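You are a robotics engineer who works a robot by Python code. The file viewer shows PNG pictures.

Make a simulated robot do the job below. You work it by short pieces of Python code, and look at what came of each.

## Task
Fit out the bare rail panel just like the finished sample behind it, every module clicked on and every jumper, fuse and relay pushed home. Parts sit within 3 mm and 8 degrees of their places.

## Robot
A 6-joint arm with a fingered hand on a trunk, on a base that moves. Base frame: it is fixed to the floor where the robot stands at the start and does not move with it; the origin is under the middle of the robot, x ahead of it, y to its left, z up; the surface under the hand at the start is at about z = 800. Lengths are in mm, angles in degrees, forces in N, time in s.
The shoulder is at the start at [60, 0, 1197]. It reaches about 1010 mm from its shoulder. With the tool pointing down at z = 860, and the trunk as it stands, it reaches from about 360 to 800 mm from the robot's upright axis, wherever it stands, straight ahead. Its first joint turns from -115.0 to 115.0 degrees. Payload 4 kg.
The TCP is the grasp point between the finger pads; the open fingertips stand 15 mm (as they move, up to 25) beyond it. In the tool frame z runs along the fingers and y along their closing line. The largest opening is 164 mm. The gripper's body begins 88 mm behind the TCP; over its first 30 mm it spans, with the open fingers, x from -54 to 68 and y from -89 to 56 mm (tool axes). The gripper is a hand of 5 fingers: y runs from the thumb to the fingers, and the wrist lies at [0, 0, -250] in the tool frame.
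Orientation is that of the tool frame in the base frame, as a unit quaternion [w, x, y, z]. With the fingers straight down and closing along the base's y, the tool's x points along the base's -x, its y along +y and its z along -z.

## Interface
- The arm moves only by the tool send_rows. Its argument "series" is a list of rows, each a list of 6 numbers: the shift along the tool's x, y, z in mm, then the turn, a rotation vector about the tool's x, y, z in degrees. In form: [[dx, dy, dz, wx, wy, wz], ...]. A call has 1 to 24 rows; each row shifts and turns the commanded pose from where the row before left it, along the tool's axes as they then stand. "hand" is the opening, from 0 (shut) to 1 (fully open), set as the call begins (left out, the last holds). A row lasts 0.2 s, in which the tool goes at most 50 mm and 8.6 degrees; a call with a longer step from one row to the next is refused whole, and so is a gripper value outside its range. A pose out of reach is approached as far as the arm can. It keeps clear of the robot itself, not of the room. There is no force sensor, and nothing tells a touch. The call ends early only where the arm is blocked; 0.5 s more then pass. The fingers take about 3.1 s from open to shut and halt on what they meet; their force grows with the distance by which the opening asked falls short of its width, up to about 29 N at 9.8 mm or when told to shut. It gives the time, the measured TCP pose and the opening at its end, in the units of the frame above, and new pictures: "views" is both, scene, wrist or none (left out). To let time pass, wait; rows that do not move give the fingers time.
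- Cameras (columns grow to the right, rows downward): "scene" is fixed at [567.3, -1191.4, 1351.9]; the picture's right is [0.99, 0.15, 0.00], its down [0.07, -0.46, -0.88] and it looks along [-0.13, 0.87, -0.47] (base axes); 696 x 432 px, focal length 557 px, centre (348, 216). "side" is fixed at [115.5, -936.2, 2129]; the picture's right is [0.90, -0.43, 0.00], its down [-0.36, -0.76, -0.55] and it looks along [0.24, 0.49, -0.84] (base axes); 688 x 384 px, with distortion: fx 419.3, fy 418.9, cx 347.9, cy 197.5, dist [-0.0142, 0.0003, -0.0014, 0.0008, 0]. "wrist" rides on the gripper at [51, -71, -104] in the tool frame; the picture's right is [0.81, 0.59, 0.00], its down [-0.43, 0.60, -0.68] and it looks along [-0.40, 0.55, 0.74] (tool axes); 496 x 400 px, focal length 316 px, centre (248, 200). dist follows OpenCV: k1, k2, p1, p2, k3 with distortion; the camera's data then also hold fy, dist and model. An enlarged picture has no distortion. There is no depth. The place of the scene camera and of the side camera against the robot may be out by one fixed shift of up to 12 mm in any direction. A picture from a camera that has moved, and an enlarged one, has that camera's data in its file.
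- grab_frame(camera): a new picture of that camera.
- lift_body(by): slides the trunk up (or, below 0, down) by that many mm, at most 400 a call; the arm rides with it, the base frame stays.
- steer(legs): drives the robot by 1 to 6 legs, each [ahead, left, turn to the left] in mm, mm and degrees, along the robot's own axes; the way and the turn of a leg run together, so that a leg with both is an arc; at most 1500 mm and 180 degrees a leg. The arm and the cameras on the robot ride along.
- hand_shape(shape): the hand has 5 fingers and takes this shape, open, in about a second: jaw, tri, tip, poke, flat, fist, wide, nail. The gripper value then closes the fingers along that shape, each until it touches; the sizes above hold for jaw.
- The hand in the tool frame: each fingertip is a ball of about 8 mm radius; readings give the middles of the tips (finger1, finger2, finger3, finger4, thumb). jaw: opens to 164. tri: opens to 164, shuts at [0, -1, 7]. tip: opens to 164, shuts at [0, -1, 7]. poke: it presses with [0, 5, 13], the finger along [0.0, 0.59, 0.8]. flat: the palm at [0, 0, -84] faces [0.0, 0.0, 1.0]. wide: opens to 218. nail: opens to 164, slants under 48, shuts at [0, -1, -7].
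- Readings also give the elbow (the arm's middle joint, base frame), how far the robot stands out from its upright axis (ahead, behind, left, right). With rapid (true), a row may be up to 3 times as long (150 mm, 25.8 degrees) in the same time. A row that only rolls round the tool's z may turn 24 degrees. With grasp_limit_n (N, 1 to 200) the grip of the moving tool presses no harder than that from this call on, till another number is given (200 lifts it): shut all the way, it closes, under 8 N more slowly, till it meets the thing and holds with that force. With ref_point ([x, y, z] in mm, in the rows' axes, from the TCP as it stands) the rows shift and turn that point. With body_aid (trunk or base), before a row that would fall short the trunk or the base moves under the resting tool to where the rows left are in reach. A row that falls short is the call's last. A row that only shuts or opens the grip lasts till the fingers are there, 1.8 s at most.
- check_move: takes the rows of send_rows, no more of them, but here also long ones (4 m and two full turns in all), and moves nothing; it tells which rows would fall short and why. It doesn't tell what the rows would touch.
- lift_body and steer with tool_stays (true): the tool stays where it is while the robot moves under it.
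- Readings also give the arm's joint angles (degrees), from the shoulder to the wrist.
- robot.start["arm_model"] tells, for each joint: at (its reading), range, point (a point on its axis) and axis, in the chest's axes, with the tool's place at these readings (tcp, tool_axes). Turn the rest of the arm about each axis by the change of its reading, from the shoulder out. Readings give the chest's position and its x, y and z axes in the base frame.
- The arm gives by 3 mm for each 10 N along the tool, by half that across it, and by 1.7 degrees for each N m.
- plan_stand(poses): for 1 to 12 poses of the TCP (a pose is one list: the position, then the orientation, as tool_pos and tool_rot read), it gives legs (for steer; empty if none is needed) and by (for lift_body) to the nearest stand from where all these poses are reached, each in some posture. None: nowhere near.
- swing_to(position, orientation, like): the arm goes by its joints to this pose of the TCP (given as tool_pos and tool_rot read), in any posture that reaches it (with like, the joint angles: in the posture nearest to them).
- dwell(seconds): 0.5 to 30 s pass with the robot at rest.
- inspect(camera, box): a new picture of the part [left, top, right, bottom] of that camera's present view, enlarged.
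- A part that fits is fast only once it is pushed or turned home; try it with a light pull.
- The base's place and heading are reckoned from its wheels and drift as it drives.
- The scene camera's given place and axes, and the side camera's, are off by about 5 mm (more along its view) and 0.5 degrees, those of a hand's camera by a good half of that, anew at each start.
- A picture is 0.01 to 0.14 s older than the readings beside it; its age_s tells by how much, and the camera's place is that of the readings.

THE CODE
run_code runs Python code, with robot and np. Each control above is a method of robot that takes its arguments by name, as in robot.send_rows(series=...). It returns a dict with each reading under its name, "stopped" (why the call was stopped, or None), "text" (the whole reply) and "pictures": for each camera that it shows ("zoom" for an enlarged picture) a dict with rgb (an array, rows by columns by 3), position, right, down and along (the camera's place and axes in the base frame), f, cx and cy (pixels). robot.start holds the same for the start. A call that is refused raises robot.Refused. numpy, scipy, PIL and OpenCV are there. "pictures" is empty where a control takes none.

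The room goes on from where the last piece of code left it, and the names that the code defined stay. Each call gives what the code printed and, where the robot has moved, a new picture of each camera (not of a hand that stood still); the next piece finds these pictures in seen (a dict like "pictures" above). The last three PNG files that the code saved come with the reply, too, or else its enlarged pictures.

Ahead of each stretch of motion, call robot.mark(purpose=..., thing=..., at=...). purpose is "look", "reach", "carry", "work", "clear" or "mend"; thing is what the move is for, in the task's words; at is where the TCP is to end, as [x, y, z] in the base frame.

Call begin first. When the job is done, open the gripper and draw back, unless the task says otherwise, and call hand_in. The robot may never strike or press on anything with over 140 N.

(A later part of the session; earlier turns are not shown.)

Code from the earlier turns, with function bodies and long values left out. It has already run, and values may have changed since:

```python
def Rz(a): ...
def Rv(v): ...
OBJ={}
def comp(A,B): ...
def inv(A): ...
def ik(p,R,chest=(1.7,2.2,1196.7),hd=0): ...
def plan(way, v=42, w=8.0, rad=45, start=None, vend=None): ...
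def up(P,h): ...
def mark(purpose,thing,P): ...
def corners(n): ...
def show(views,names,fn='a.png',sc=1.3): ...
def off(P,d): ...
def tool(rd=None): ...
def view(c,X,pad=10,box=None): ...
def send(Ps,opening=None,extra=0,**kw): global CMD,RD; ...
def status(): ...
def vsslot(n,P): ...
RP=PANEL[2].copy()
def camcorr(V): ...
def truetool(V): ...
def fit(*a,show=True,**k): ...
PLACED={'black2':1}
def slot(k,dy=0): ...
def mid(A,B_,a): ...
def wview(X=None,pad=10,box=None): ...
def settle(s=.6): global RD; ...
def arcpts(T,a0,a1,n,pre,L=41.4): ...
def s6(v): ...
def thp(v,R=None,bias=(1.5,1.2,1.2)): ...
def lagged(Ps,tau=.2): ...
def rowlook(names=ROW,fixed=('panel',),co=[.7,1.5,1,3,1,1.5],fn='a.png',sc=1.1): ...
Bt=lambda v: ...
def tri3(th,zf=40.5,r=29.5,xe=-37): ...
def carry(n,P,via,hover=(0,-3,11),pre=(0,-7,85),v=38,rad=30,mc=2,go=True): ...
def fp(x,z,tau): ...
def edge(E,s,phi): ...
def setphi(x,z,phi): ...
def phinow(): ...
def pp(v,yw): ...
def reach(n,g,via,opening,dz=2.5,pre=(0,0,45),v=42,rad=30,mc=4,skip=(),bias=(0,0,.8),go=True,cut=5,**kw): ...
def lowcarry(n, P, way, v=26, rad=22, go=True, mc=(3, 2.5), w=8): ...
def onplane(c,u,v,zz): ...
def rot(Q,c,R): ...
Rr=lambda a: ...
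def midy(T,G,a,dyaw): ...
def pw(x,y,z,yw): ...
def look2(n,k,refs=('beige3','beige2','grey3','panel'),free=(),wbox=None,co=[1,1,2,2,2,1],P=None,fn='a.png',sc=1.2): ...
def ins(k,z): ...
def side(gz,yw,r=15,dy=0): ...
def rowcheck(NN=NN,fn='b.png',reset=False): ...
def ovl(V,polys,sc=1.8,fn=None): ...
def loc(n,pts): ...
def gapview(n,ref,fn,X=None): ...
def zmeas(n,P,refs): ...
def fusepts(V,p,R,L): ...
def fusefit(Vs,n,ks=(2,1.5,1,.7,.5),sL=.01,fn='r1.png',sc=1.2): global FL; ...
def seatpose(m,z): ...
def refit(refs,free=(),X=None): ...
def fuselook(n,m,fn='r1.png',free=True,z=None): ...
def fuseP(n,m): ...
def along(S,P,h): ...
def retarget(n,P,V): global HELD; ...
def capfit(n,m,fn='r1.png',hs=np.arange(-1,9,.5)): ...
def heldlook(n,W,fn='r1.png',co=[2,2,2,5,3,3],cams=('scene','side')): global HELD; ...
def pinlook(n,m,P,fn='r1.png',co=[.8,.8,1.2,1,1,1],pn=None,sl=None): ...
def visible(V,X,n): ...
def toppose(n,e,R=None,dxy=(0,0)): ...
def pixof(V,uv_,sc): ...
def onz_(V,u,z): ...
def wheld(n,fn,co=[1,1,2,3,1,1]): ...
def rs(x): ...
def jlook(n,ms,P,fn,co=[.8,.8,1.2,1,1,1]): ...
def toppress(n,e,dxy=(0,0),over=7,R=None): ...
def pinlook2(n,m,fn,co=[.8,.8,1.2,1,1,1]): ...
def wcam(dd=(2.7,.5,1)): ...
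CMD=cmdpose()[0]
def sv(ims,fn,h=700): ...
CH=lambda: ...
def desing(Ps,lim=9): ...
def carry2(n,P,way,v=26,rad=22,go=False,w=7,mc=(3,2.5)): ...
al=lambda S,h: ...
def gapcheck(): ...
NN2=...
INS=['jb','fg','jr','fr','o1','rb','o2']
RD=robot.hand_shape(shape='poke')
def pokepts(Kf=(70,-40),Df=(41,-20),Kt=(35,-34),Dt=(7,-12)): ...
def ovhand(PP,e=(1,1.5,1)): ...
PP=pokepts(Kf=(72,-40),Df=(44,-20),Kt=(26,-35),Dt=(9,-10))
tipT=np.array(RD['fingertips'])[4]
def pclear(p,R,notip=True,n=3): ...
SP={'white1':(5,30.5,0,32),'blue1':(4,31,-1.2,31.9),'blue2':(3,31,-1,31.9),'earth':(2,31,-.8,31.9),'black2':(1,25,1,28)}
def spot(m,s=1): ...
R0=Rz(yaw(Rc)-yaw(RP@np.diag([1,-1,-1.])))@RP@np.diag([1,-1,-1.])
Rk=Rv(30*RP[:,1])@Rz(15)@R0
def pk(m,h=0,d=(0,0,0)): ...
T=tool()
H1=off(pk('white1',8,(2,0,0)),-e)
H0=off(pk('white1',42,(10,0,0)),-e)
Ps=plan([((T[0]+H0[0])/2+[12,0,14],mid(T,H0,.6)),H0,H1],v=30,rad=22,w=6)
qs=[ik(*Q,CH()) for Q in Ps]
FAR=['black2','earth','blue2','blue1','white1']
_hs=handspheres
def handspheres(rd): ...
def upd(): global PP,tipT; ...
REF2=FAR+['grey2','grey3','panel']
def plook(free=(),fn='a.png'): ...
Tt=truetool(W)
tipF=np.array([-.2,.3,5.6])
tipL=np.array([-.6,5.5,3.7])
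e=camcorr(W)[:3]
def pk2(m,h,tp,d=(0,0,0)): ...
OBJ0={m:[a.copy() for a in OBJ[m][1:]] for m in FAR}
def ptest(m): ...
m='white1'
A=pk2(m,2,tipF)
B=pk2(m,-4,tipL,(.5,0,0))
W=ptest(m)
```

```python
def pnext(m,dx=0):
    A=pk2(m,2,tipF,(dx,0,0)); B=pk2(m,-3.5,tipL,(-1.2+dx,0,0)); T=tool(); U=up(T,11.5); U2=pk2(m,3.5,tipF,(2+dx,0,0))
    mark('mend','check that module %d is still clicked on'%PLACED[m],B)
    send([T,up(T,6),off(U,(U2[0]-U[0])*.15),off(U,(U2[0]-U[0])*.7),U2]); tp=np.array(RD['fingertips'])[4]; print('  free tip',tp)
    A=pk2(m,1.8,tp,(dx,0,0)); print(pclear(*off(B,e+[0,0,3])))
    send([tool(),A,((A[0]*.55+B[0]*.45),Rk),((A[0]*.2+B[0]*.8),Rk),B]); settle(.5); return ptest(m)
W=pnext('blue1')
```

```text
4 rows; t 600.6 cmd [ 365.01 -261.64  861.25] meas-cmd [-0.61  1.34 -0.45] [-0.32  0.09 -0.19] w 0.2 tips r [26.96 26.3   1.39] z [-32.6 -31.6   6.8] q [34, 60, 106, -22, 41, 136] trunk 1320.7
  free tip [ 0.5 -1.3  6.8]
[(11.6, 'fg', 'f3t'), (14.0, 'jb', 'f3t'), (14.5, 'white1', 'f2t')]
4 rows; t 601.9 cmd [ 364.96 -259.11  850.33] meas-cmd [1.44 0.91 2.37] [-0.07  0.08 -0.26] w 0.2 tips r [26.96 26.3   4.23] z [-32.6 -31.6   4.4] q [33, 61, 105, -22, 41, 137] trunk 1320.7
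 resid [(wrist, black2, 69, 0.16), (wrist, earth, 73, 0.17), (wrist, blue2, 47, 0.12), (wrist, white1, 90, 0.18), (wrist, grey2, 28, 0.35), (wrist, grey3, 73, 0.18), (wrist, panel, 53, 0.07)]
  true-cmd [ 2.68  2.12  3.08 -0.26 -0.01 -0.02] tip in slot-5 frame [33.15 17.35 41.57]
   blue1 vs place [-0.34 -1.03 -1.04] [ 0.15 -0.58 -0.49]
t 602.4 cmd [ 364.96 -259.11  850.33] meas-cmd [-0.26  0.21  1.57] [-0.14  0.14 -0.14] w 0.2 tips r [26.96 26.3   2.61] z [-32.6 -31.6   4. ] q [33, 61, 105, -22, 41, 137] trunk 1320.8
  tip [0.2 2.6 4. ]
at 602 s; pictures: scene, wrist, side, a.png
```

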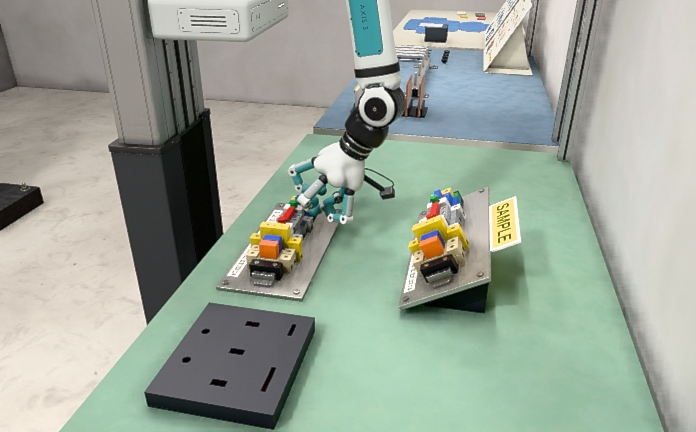

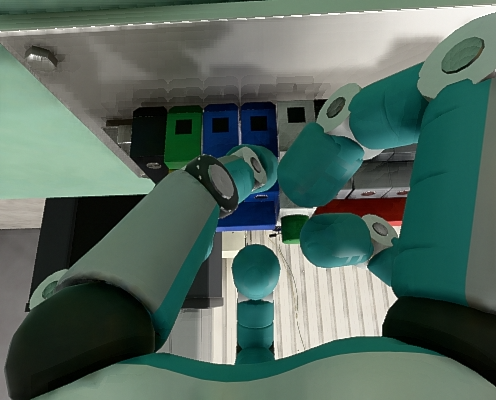

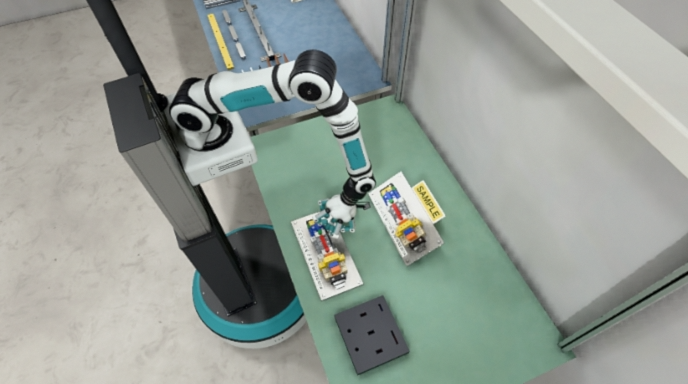

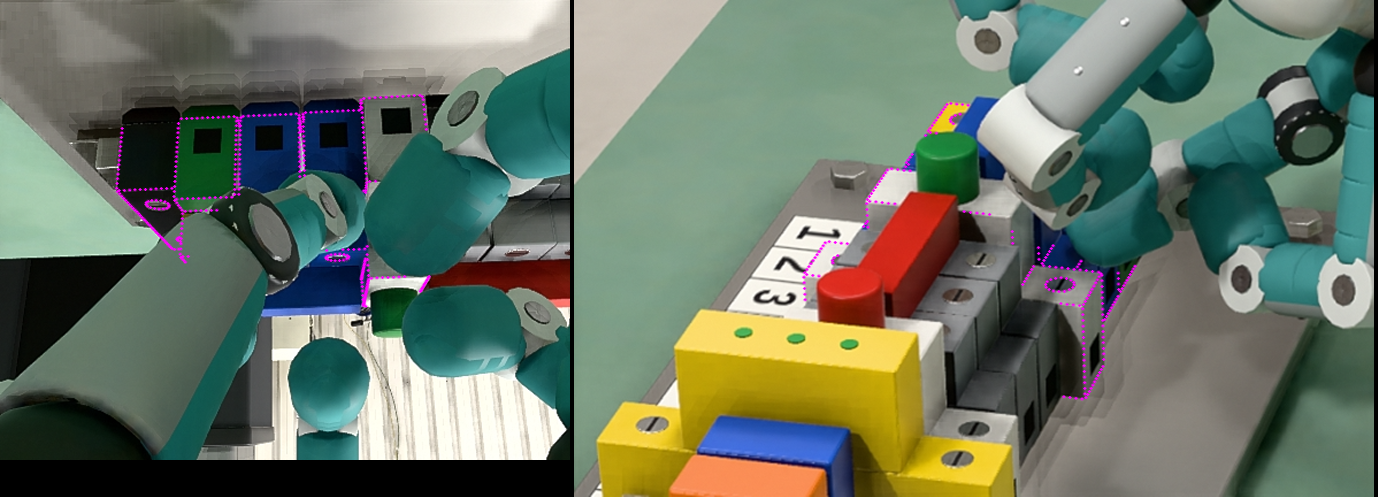

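```python
import shutil
for m,fn in (('blue2','r1.png'),('earth','r2.png'),('black2','r3.png')):
    W=pnext(m,dx=-1.0 if m!='black2' else -.5); shutil.copy('a.png',fn)
    p,R=comp(inv(slot(PLACED[m])),OBJ[m][1:])
    if abs(R[0,2])>.04: print('TIPPED',m); break
```

```text
4 rows; t 603.6 cmd [ 365.12 -243.42  861.25] meas-cmd [-0.02  0.02  0.05] [-0.14 -0.13 -0.08] w 0.2 tips r [26.96 26.3   0.3 ] z [-32.6 -31.6   7.5] q [32, 59, 108, -21, 40, 137] trunk 1320.7
  free tip [0.3 0.  7.5]
[(10.2, 'white1', 'f2t'), (14.0, 'blue2', 'thm'), (14.0, 'jb', 'f3t')]
4 rows; t 604.9 cmd [ 365.07 -240.88  850.33] meas-cmd [2.23 0.88 3.07] [-0.14 -0.13 -0.08] w 0.2 tips r [26.96 26.3   4.22] z [-32.6 -31.6   5.2] q [31, 60, 107, -21, 40, 138] trunk 1321.6
 resid [(wrist, black2, 73, 0.2), (wrist, earth, 87, 0.22), (wrist, blue1, 45, 0.25), (wrist, white1, 57, 0.25), (wrist, grey2, 72, 0.27), (wrist, grey3, 27, 0.19), (wrist, panel, 62, 0.32)]
  true-cmd [ 4.52  2.26  3.68 -0.26  0.05 -0.16] tip in slot-5 frame [33.3  36.49 40.72]
   blue2 vs place [-0.07 -1.25 -0.3 ] [0.08 0.01 0.13]
t 605.4 cmd [ 365.07 -240.88  850.33] meas-cmd [1.93 0.68 3.17] [-0.07  0.08 -0.26] w 0.2 tips r [26.96 26.3   2.12] z [-32.6 -31.6   5.6] q [31, 60, 107, -21, 40, 138] trunk 1321.5
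  tip [-0.3  2.1  5.6]
4 rows; t 606.7 cmd [ 366.23 -225.25  861.25] meas-cmd [ 0.47 -0.25  0.45] [-0.18  0.02 -0.07] w 0.2 tips r [26.96 26.3   1.61] z [-32.6 -31.6   6.6] q [30, 59, 109, -20, 40, 139] trunk 1319.7
  free tip [ 0.2 -1.6  6.6]
[(11.1, 'white1', 'f2t'), (14.2, 'earth', 'thm'), (15.5, 'blue1', 'f2t')]
4 rows; t 608.0 cmd [ 366.18 -222.71  850.33] meas-cmd [-0.48  1.71  2.27] [-0.22  0.04 -0.22] w 0.2 tips r [26.96 26.3   3.91] z [-32.6 -31.6   4.3] q [29, 60, 108, -20, 39, 139] trunk 1319.7
 resid [(wrist, black2, 44, 0.08), (wrist, blue2, 78, 0.13), (wrist, blue1, 40, 0.17), (wrist, white1, 76, 0.16), (wrist, grey2, 18, 0.83), (wrist, panel, 59, 0.17)]
  true-cmd [ 2.37  1.66  2.88 -0.25  0.01 -0.18] tip in slot-5 frame [30.6  52.9  41.77]
   earth vs place [-0.05 -1.09 -0.03] [ 0.44  0.29 -0.02]
t 608.5 cmd [ 366.18 -222.71  850.33] meas-cmd [1.62 1.11 2.57] [-0.22  0.04 -0.22] w 0.2 tips r [26.96 26.3   3.91] z [-32.6 -31.6   4.3] q [29, 60, 108, -20, 39, 139] trunk 1319.7
  tip [-0.2  3.9  4.3]
4 rows; t 609.9 cmd [ 361.94 -205.16  857.35] meas-cmd [0.46 1.76 0.35] [-0.22  0.04 -0.22] w 0.2 tips r [26.96 26.3   0.28] z [-32.6 -31.6   6.9] q [27, 59, 111, -19, 38, 140] trunk 1319.7
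  free tip [-0.2  0.2  6.9]
[(9.6, 'blue2', 'f2t'), (11.5, 'jb', 'f2t'), (11.6, 'blue1', 'f2t')]
4 rows; t 611.2 cmd [ 361.89 -202.62  846.43] meas-cmd [1.41 0.92 2.07] [-0.28 -0.06 -0.21] w 0.2 tips r [26.96 26.3   3.32] z [-32.6 -31.6   4.1] q [27, 60, 110, -19, 37, 141] trunk 1320.5
 resid [(wrist, earth, 126, 0.38), (wrist, blue2, 64, 0.29), (wrist, blue1, 66, 0.16), (wrist, white1, 2, 0.47), (wrist, panel, 47, 0.09)]
  true-cmd [ 3.    2.84  2.75 -0.02  0.   -0.05] tip in slot-5 frame [26.9  74.38 37.37]
   black2 vs place [ 0.14 -1.41 -0.25] [ 0.2  -0.07  0.18]
t 611.7 cmd [ 361.89 -202.62  846.43] meas-cmd [1.11 0.62 2.47] [-0.28 -0.06 -0.21] w 0.2 tips r [26.96 26.3   2.6 ] z [-32.6 -31.6   4. ] q [27, 60, 110, -19, 38, 141] trunk 1320.5
  tip [0.1 2.6 4. ]
at 612 s; pictures: scene, wrist, side, r2.png, a.png, r3.png
```

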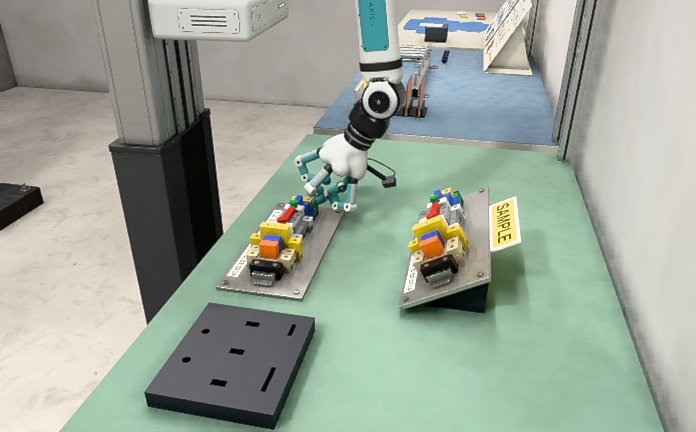

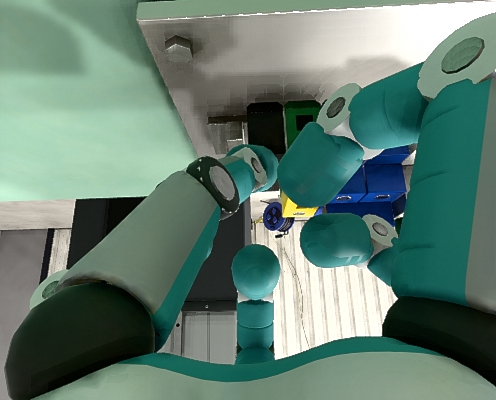

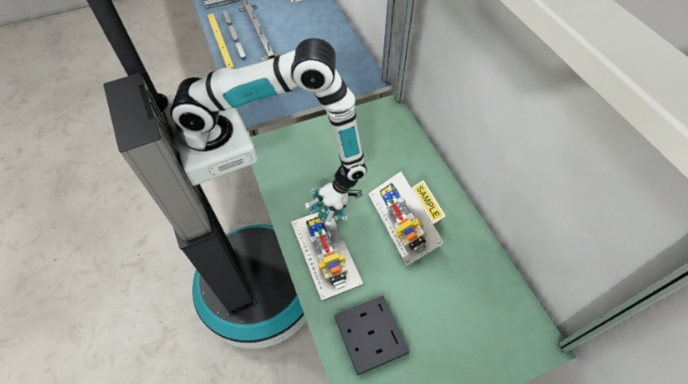

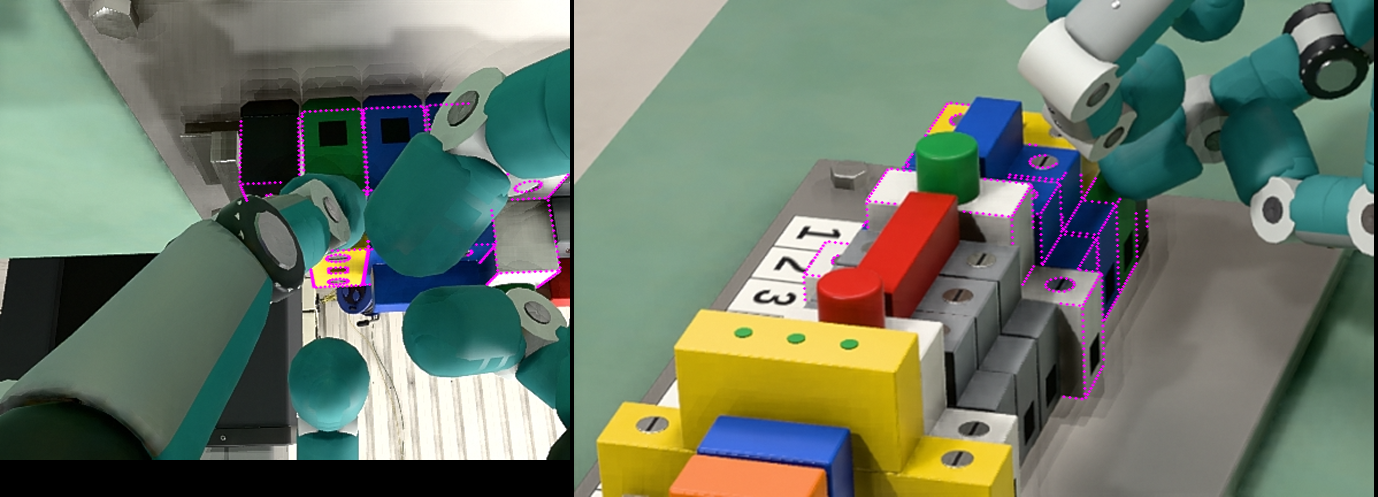

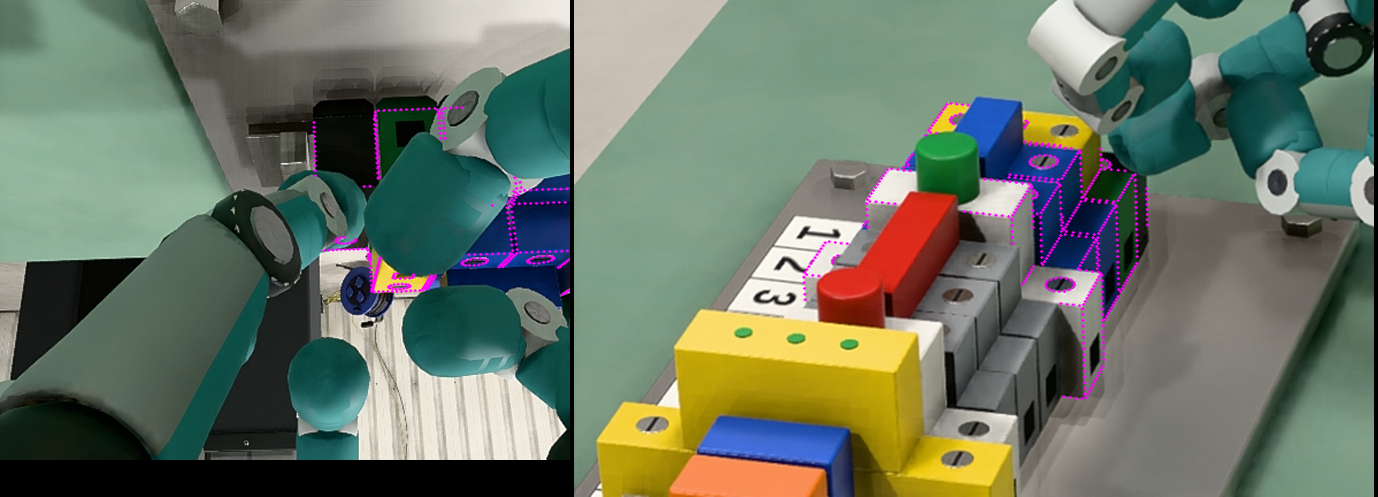

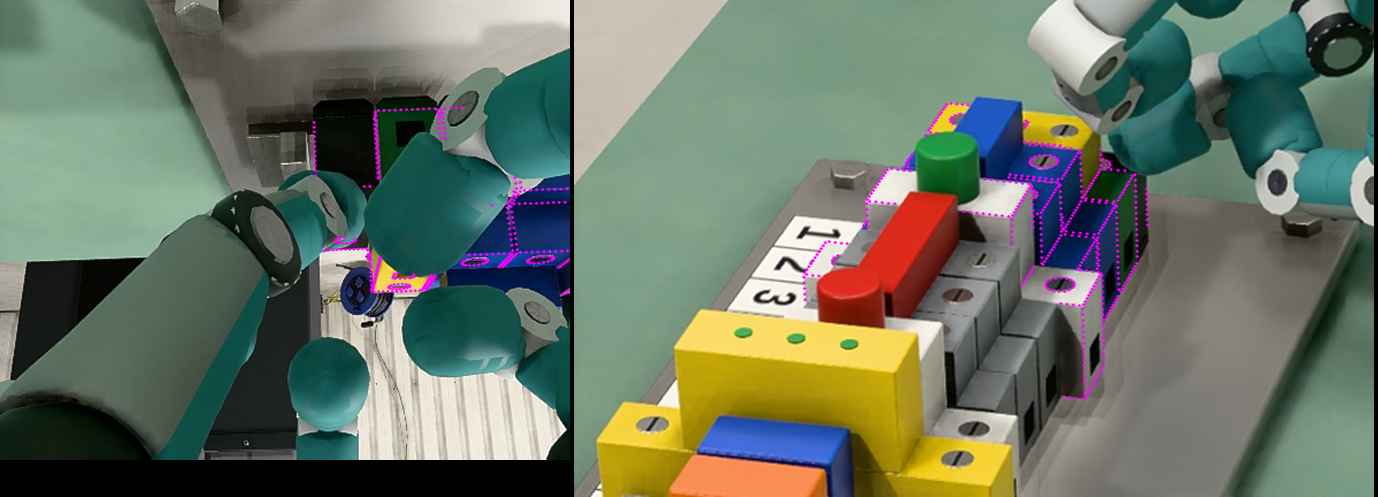

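```python
T=tool(); E=(np.array([420,-150,1020.]),Rz(15)@R0)
Ps=plan([off(T,(5,2,35)),E],v=36,rad=20,w=6)
cl=[pclear(*off(Q,e+[0,0,4]),notip=True,n=1)[0][0] for Q in lagged(Ps)]; qs=[ik(*Q,CH()) for Q in Ps]; print(cl,[tuple(int(a) for a in q[0]) for q in qs],max(q[1] for q in qs))
assert min(cl)>4 and max(q[1] for q in qs)<1
mark('clear','finished rail panel',E); send(Ps)
RD=robot.hand_shape(shape='jaw'); RD['cmd']=CMD; status(); handspheres=_hs
for k in FAR: OBJ[k][1:]=[a.copy() for a in OBJ0[k]]
ALL=NN2+INS; X=np.vstack([corners(m) for m in ALL]); c=X.mean(0); A=X[X[:,1]>c[1]-15]; B=X[X[:,1]<c[1]+15]
Vs=[view(cm,Y,14) for cm in('scene','side') for Y in(A,B)]
fit(Vs,{m:[.7,1,1,1.5,1.5,1] for m in ALL},['panel'],ks=(1.2,.9,.7,.5),show=False)
for m in ALL: vsslot(m,slot(PLACED[m]))
a=robot.inspect(camera='side',box=[290,215,365,290])['pictures']['zoom']['rgb']; b=robot.inspect(camera='side',box=[368,178,443,253])['pictures']['zoom']['rgb']
sv([a,b],'d.png',384)
a=robot.inspect(camera='scene',box=[225,188,335,290])['pictures']['zoom']['rgb']; b=robot.inspect(camera='scene',box=[385,183,495,285])['pictures']['zoom']['rgb']
sv([a,b],'s.png',432)
```

```text
[10.5, 12.3, 14.8, 19.4, 27.1, 34.7, 44.7, 58.2, 73.6, 87.9, 101.5, 110.6, 119.8, 129.4, 138.8, 146.7, 152.8, 156.7, 159.0, 160.4, 161.3, 161.9, 162.2] [(28, 61, 110, -19, 38, 141), (27, 59, 111, -19, 39, 140), (27, 54, 114, -18, 39, 140), (26, 47, 120, -15, 35, 138), (26, 41, 125, -13, 30, 136), (25, 34, 130, -10, 27, 134), (24, 28, 135, -5, 23, 131), (24, 23, 137, -2, 21, 128), (24, 21, 138, 0, 20, 126)] 0.0
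8 rows; t 614.3 cmd [ 420. -150. 1020.] meas-cmd [-0.9  1.  -0.2] [ 0.16  0.04 -0.14] w 0.2 tips r [26.96 26.3   0.54] z [-32.6 -31.6   7.1] q [24, 21, 138, 0, 20, 125] trunk 1320.8
t 615.2 cmd [ 420. -150. 1020.] meas-cmd [-0.9  1.  -0.1] [ 0.16  0.04 -0.14] w 156.2 tips r [86.67 87.93 85.9 ] z [6.9 7.5 7.7] q [24, 21, 138, 0, 20, 125] trunk 1320.8
   black2 vs place [-0.05 -1.29 -0.73] [ 0.01  0.04 -0.02]
   earth vs place [-0.15 -0.91 -0.21] [ 0.51  0.23 -0.1 ]
   blue2 vs place [-0.06 -1.22 -0.19] [-0.17 -0.08 -0.17]
   blue1 vs place [-0.16 -1.55 -0.31] [-0.11  0.14  0.02]
   white1 vs place [-0.21 -0.32 -0.29] [0.49 0.18 0.01]
   grey2 vs place [ 0.13  0.28 -0.07] [ 0.3  -0.33 -0.24]
   grey3 vs place [ 0.04 -0.84 -0.13] [-0.57 -0.33  0.03]
   grey1 vs place [-0.39 -0.07 -0.24] [0.28 0.09 1.62]
   white2 vs place [-0.23 -0.1  -0.21] [-0.42  0.14  0.95]
   beige3 vs place [-0.37  0.14  0.22] [1.41 0.44 0.07]
   yel vs place [-0.15  0.44 -0.42] [ 0.86 -0.08  0.37]
   beige1 vs place [-0.22 -0.73 -0.22] [-0.27  0.03  0.42]
   beige2 vs place [-0.34 -0.38 -0.38] [0.87 0.02 0.41]
   black1 vs place [-0.26  0.54 -0.39] [1.82 0.01 0.15]
   jb vs place [ 0.11 -1.63 45.59] [ -0.25   0.46 -89.91]
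   fg vs place [-0.08 -0.9  53.25] [-0.39 -0.01  0.28]
   jr vs place [-0.07 -0.35 45.7 ] [-1.7   0.26 89.68]
   fr vs place [-0.48 -0.   53.44] [-0.19 -0.95  0.32]
   o1 vs place [ 0.62 -0.15 30.45] [-0.28 -0.65  0.25]
   rb vs place [-0.   -0.37 29.72] [1.71 0.1  1.21]
   o2 vs place [ 0.43  0.84 29.33] [ 2.34 -0.64  0.34]
at 615 s; pictures: scene, wrist, side, d.png, s.png
```

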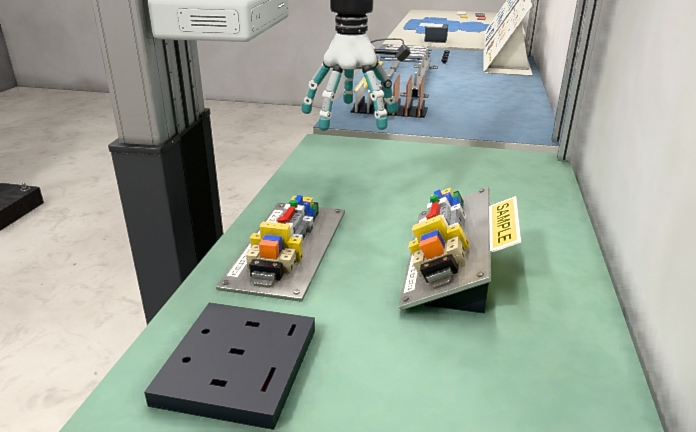

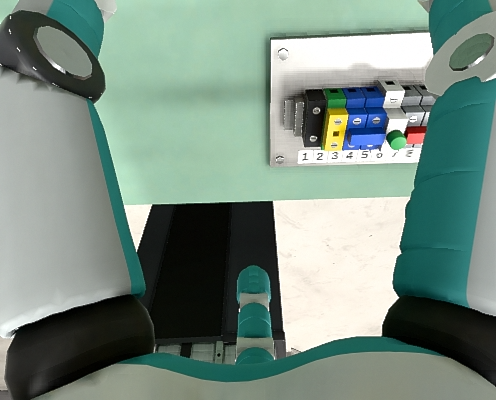

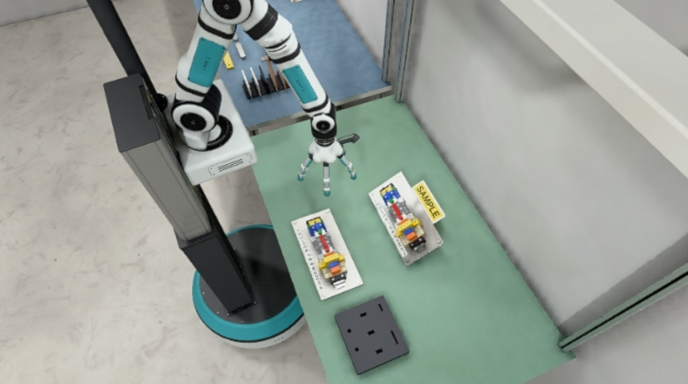

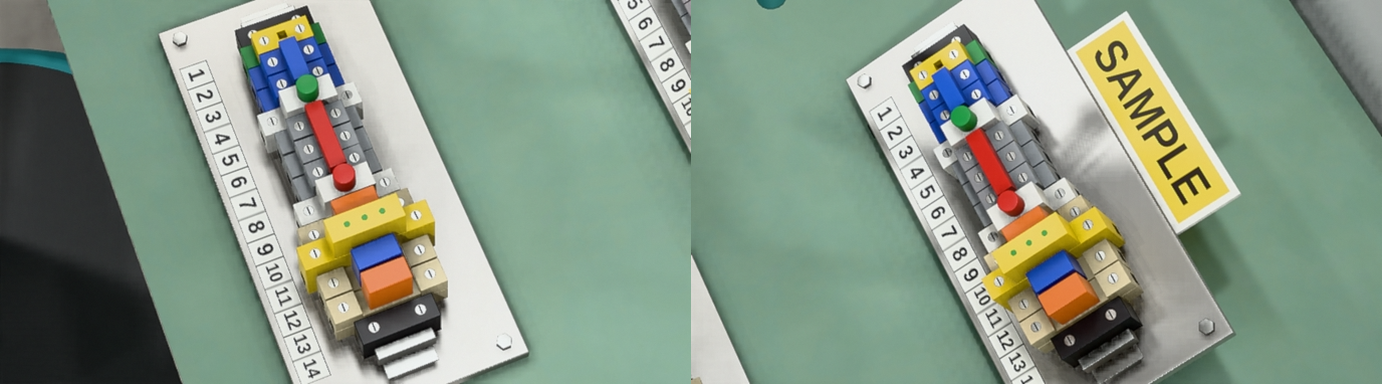

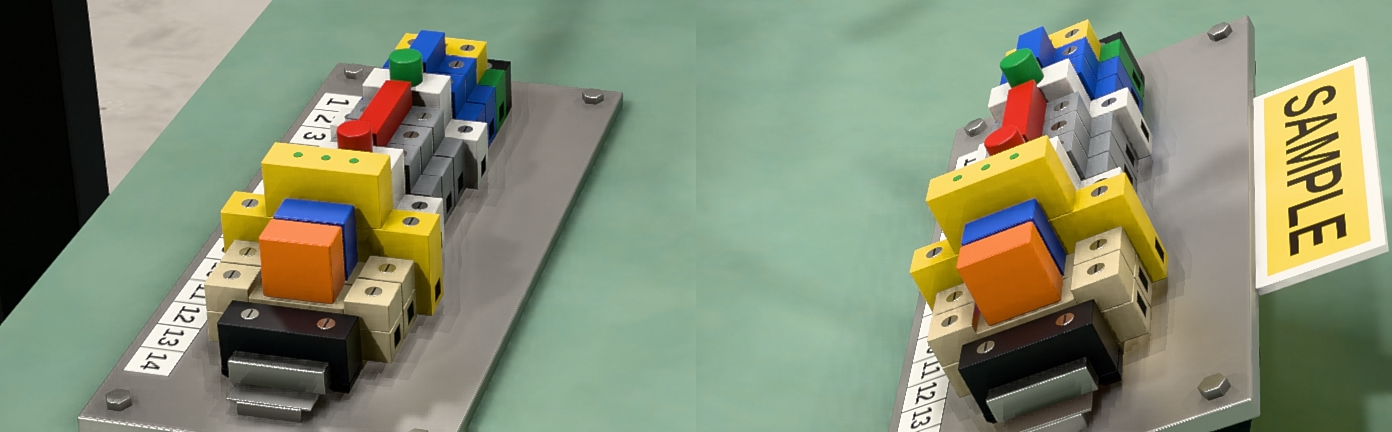

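Request:
hand_in()

```text
Handed in.
```

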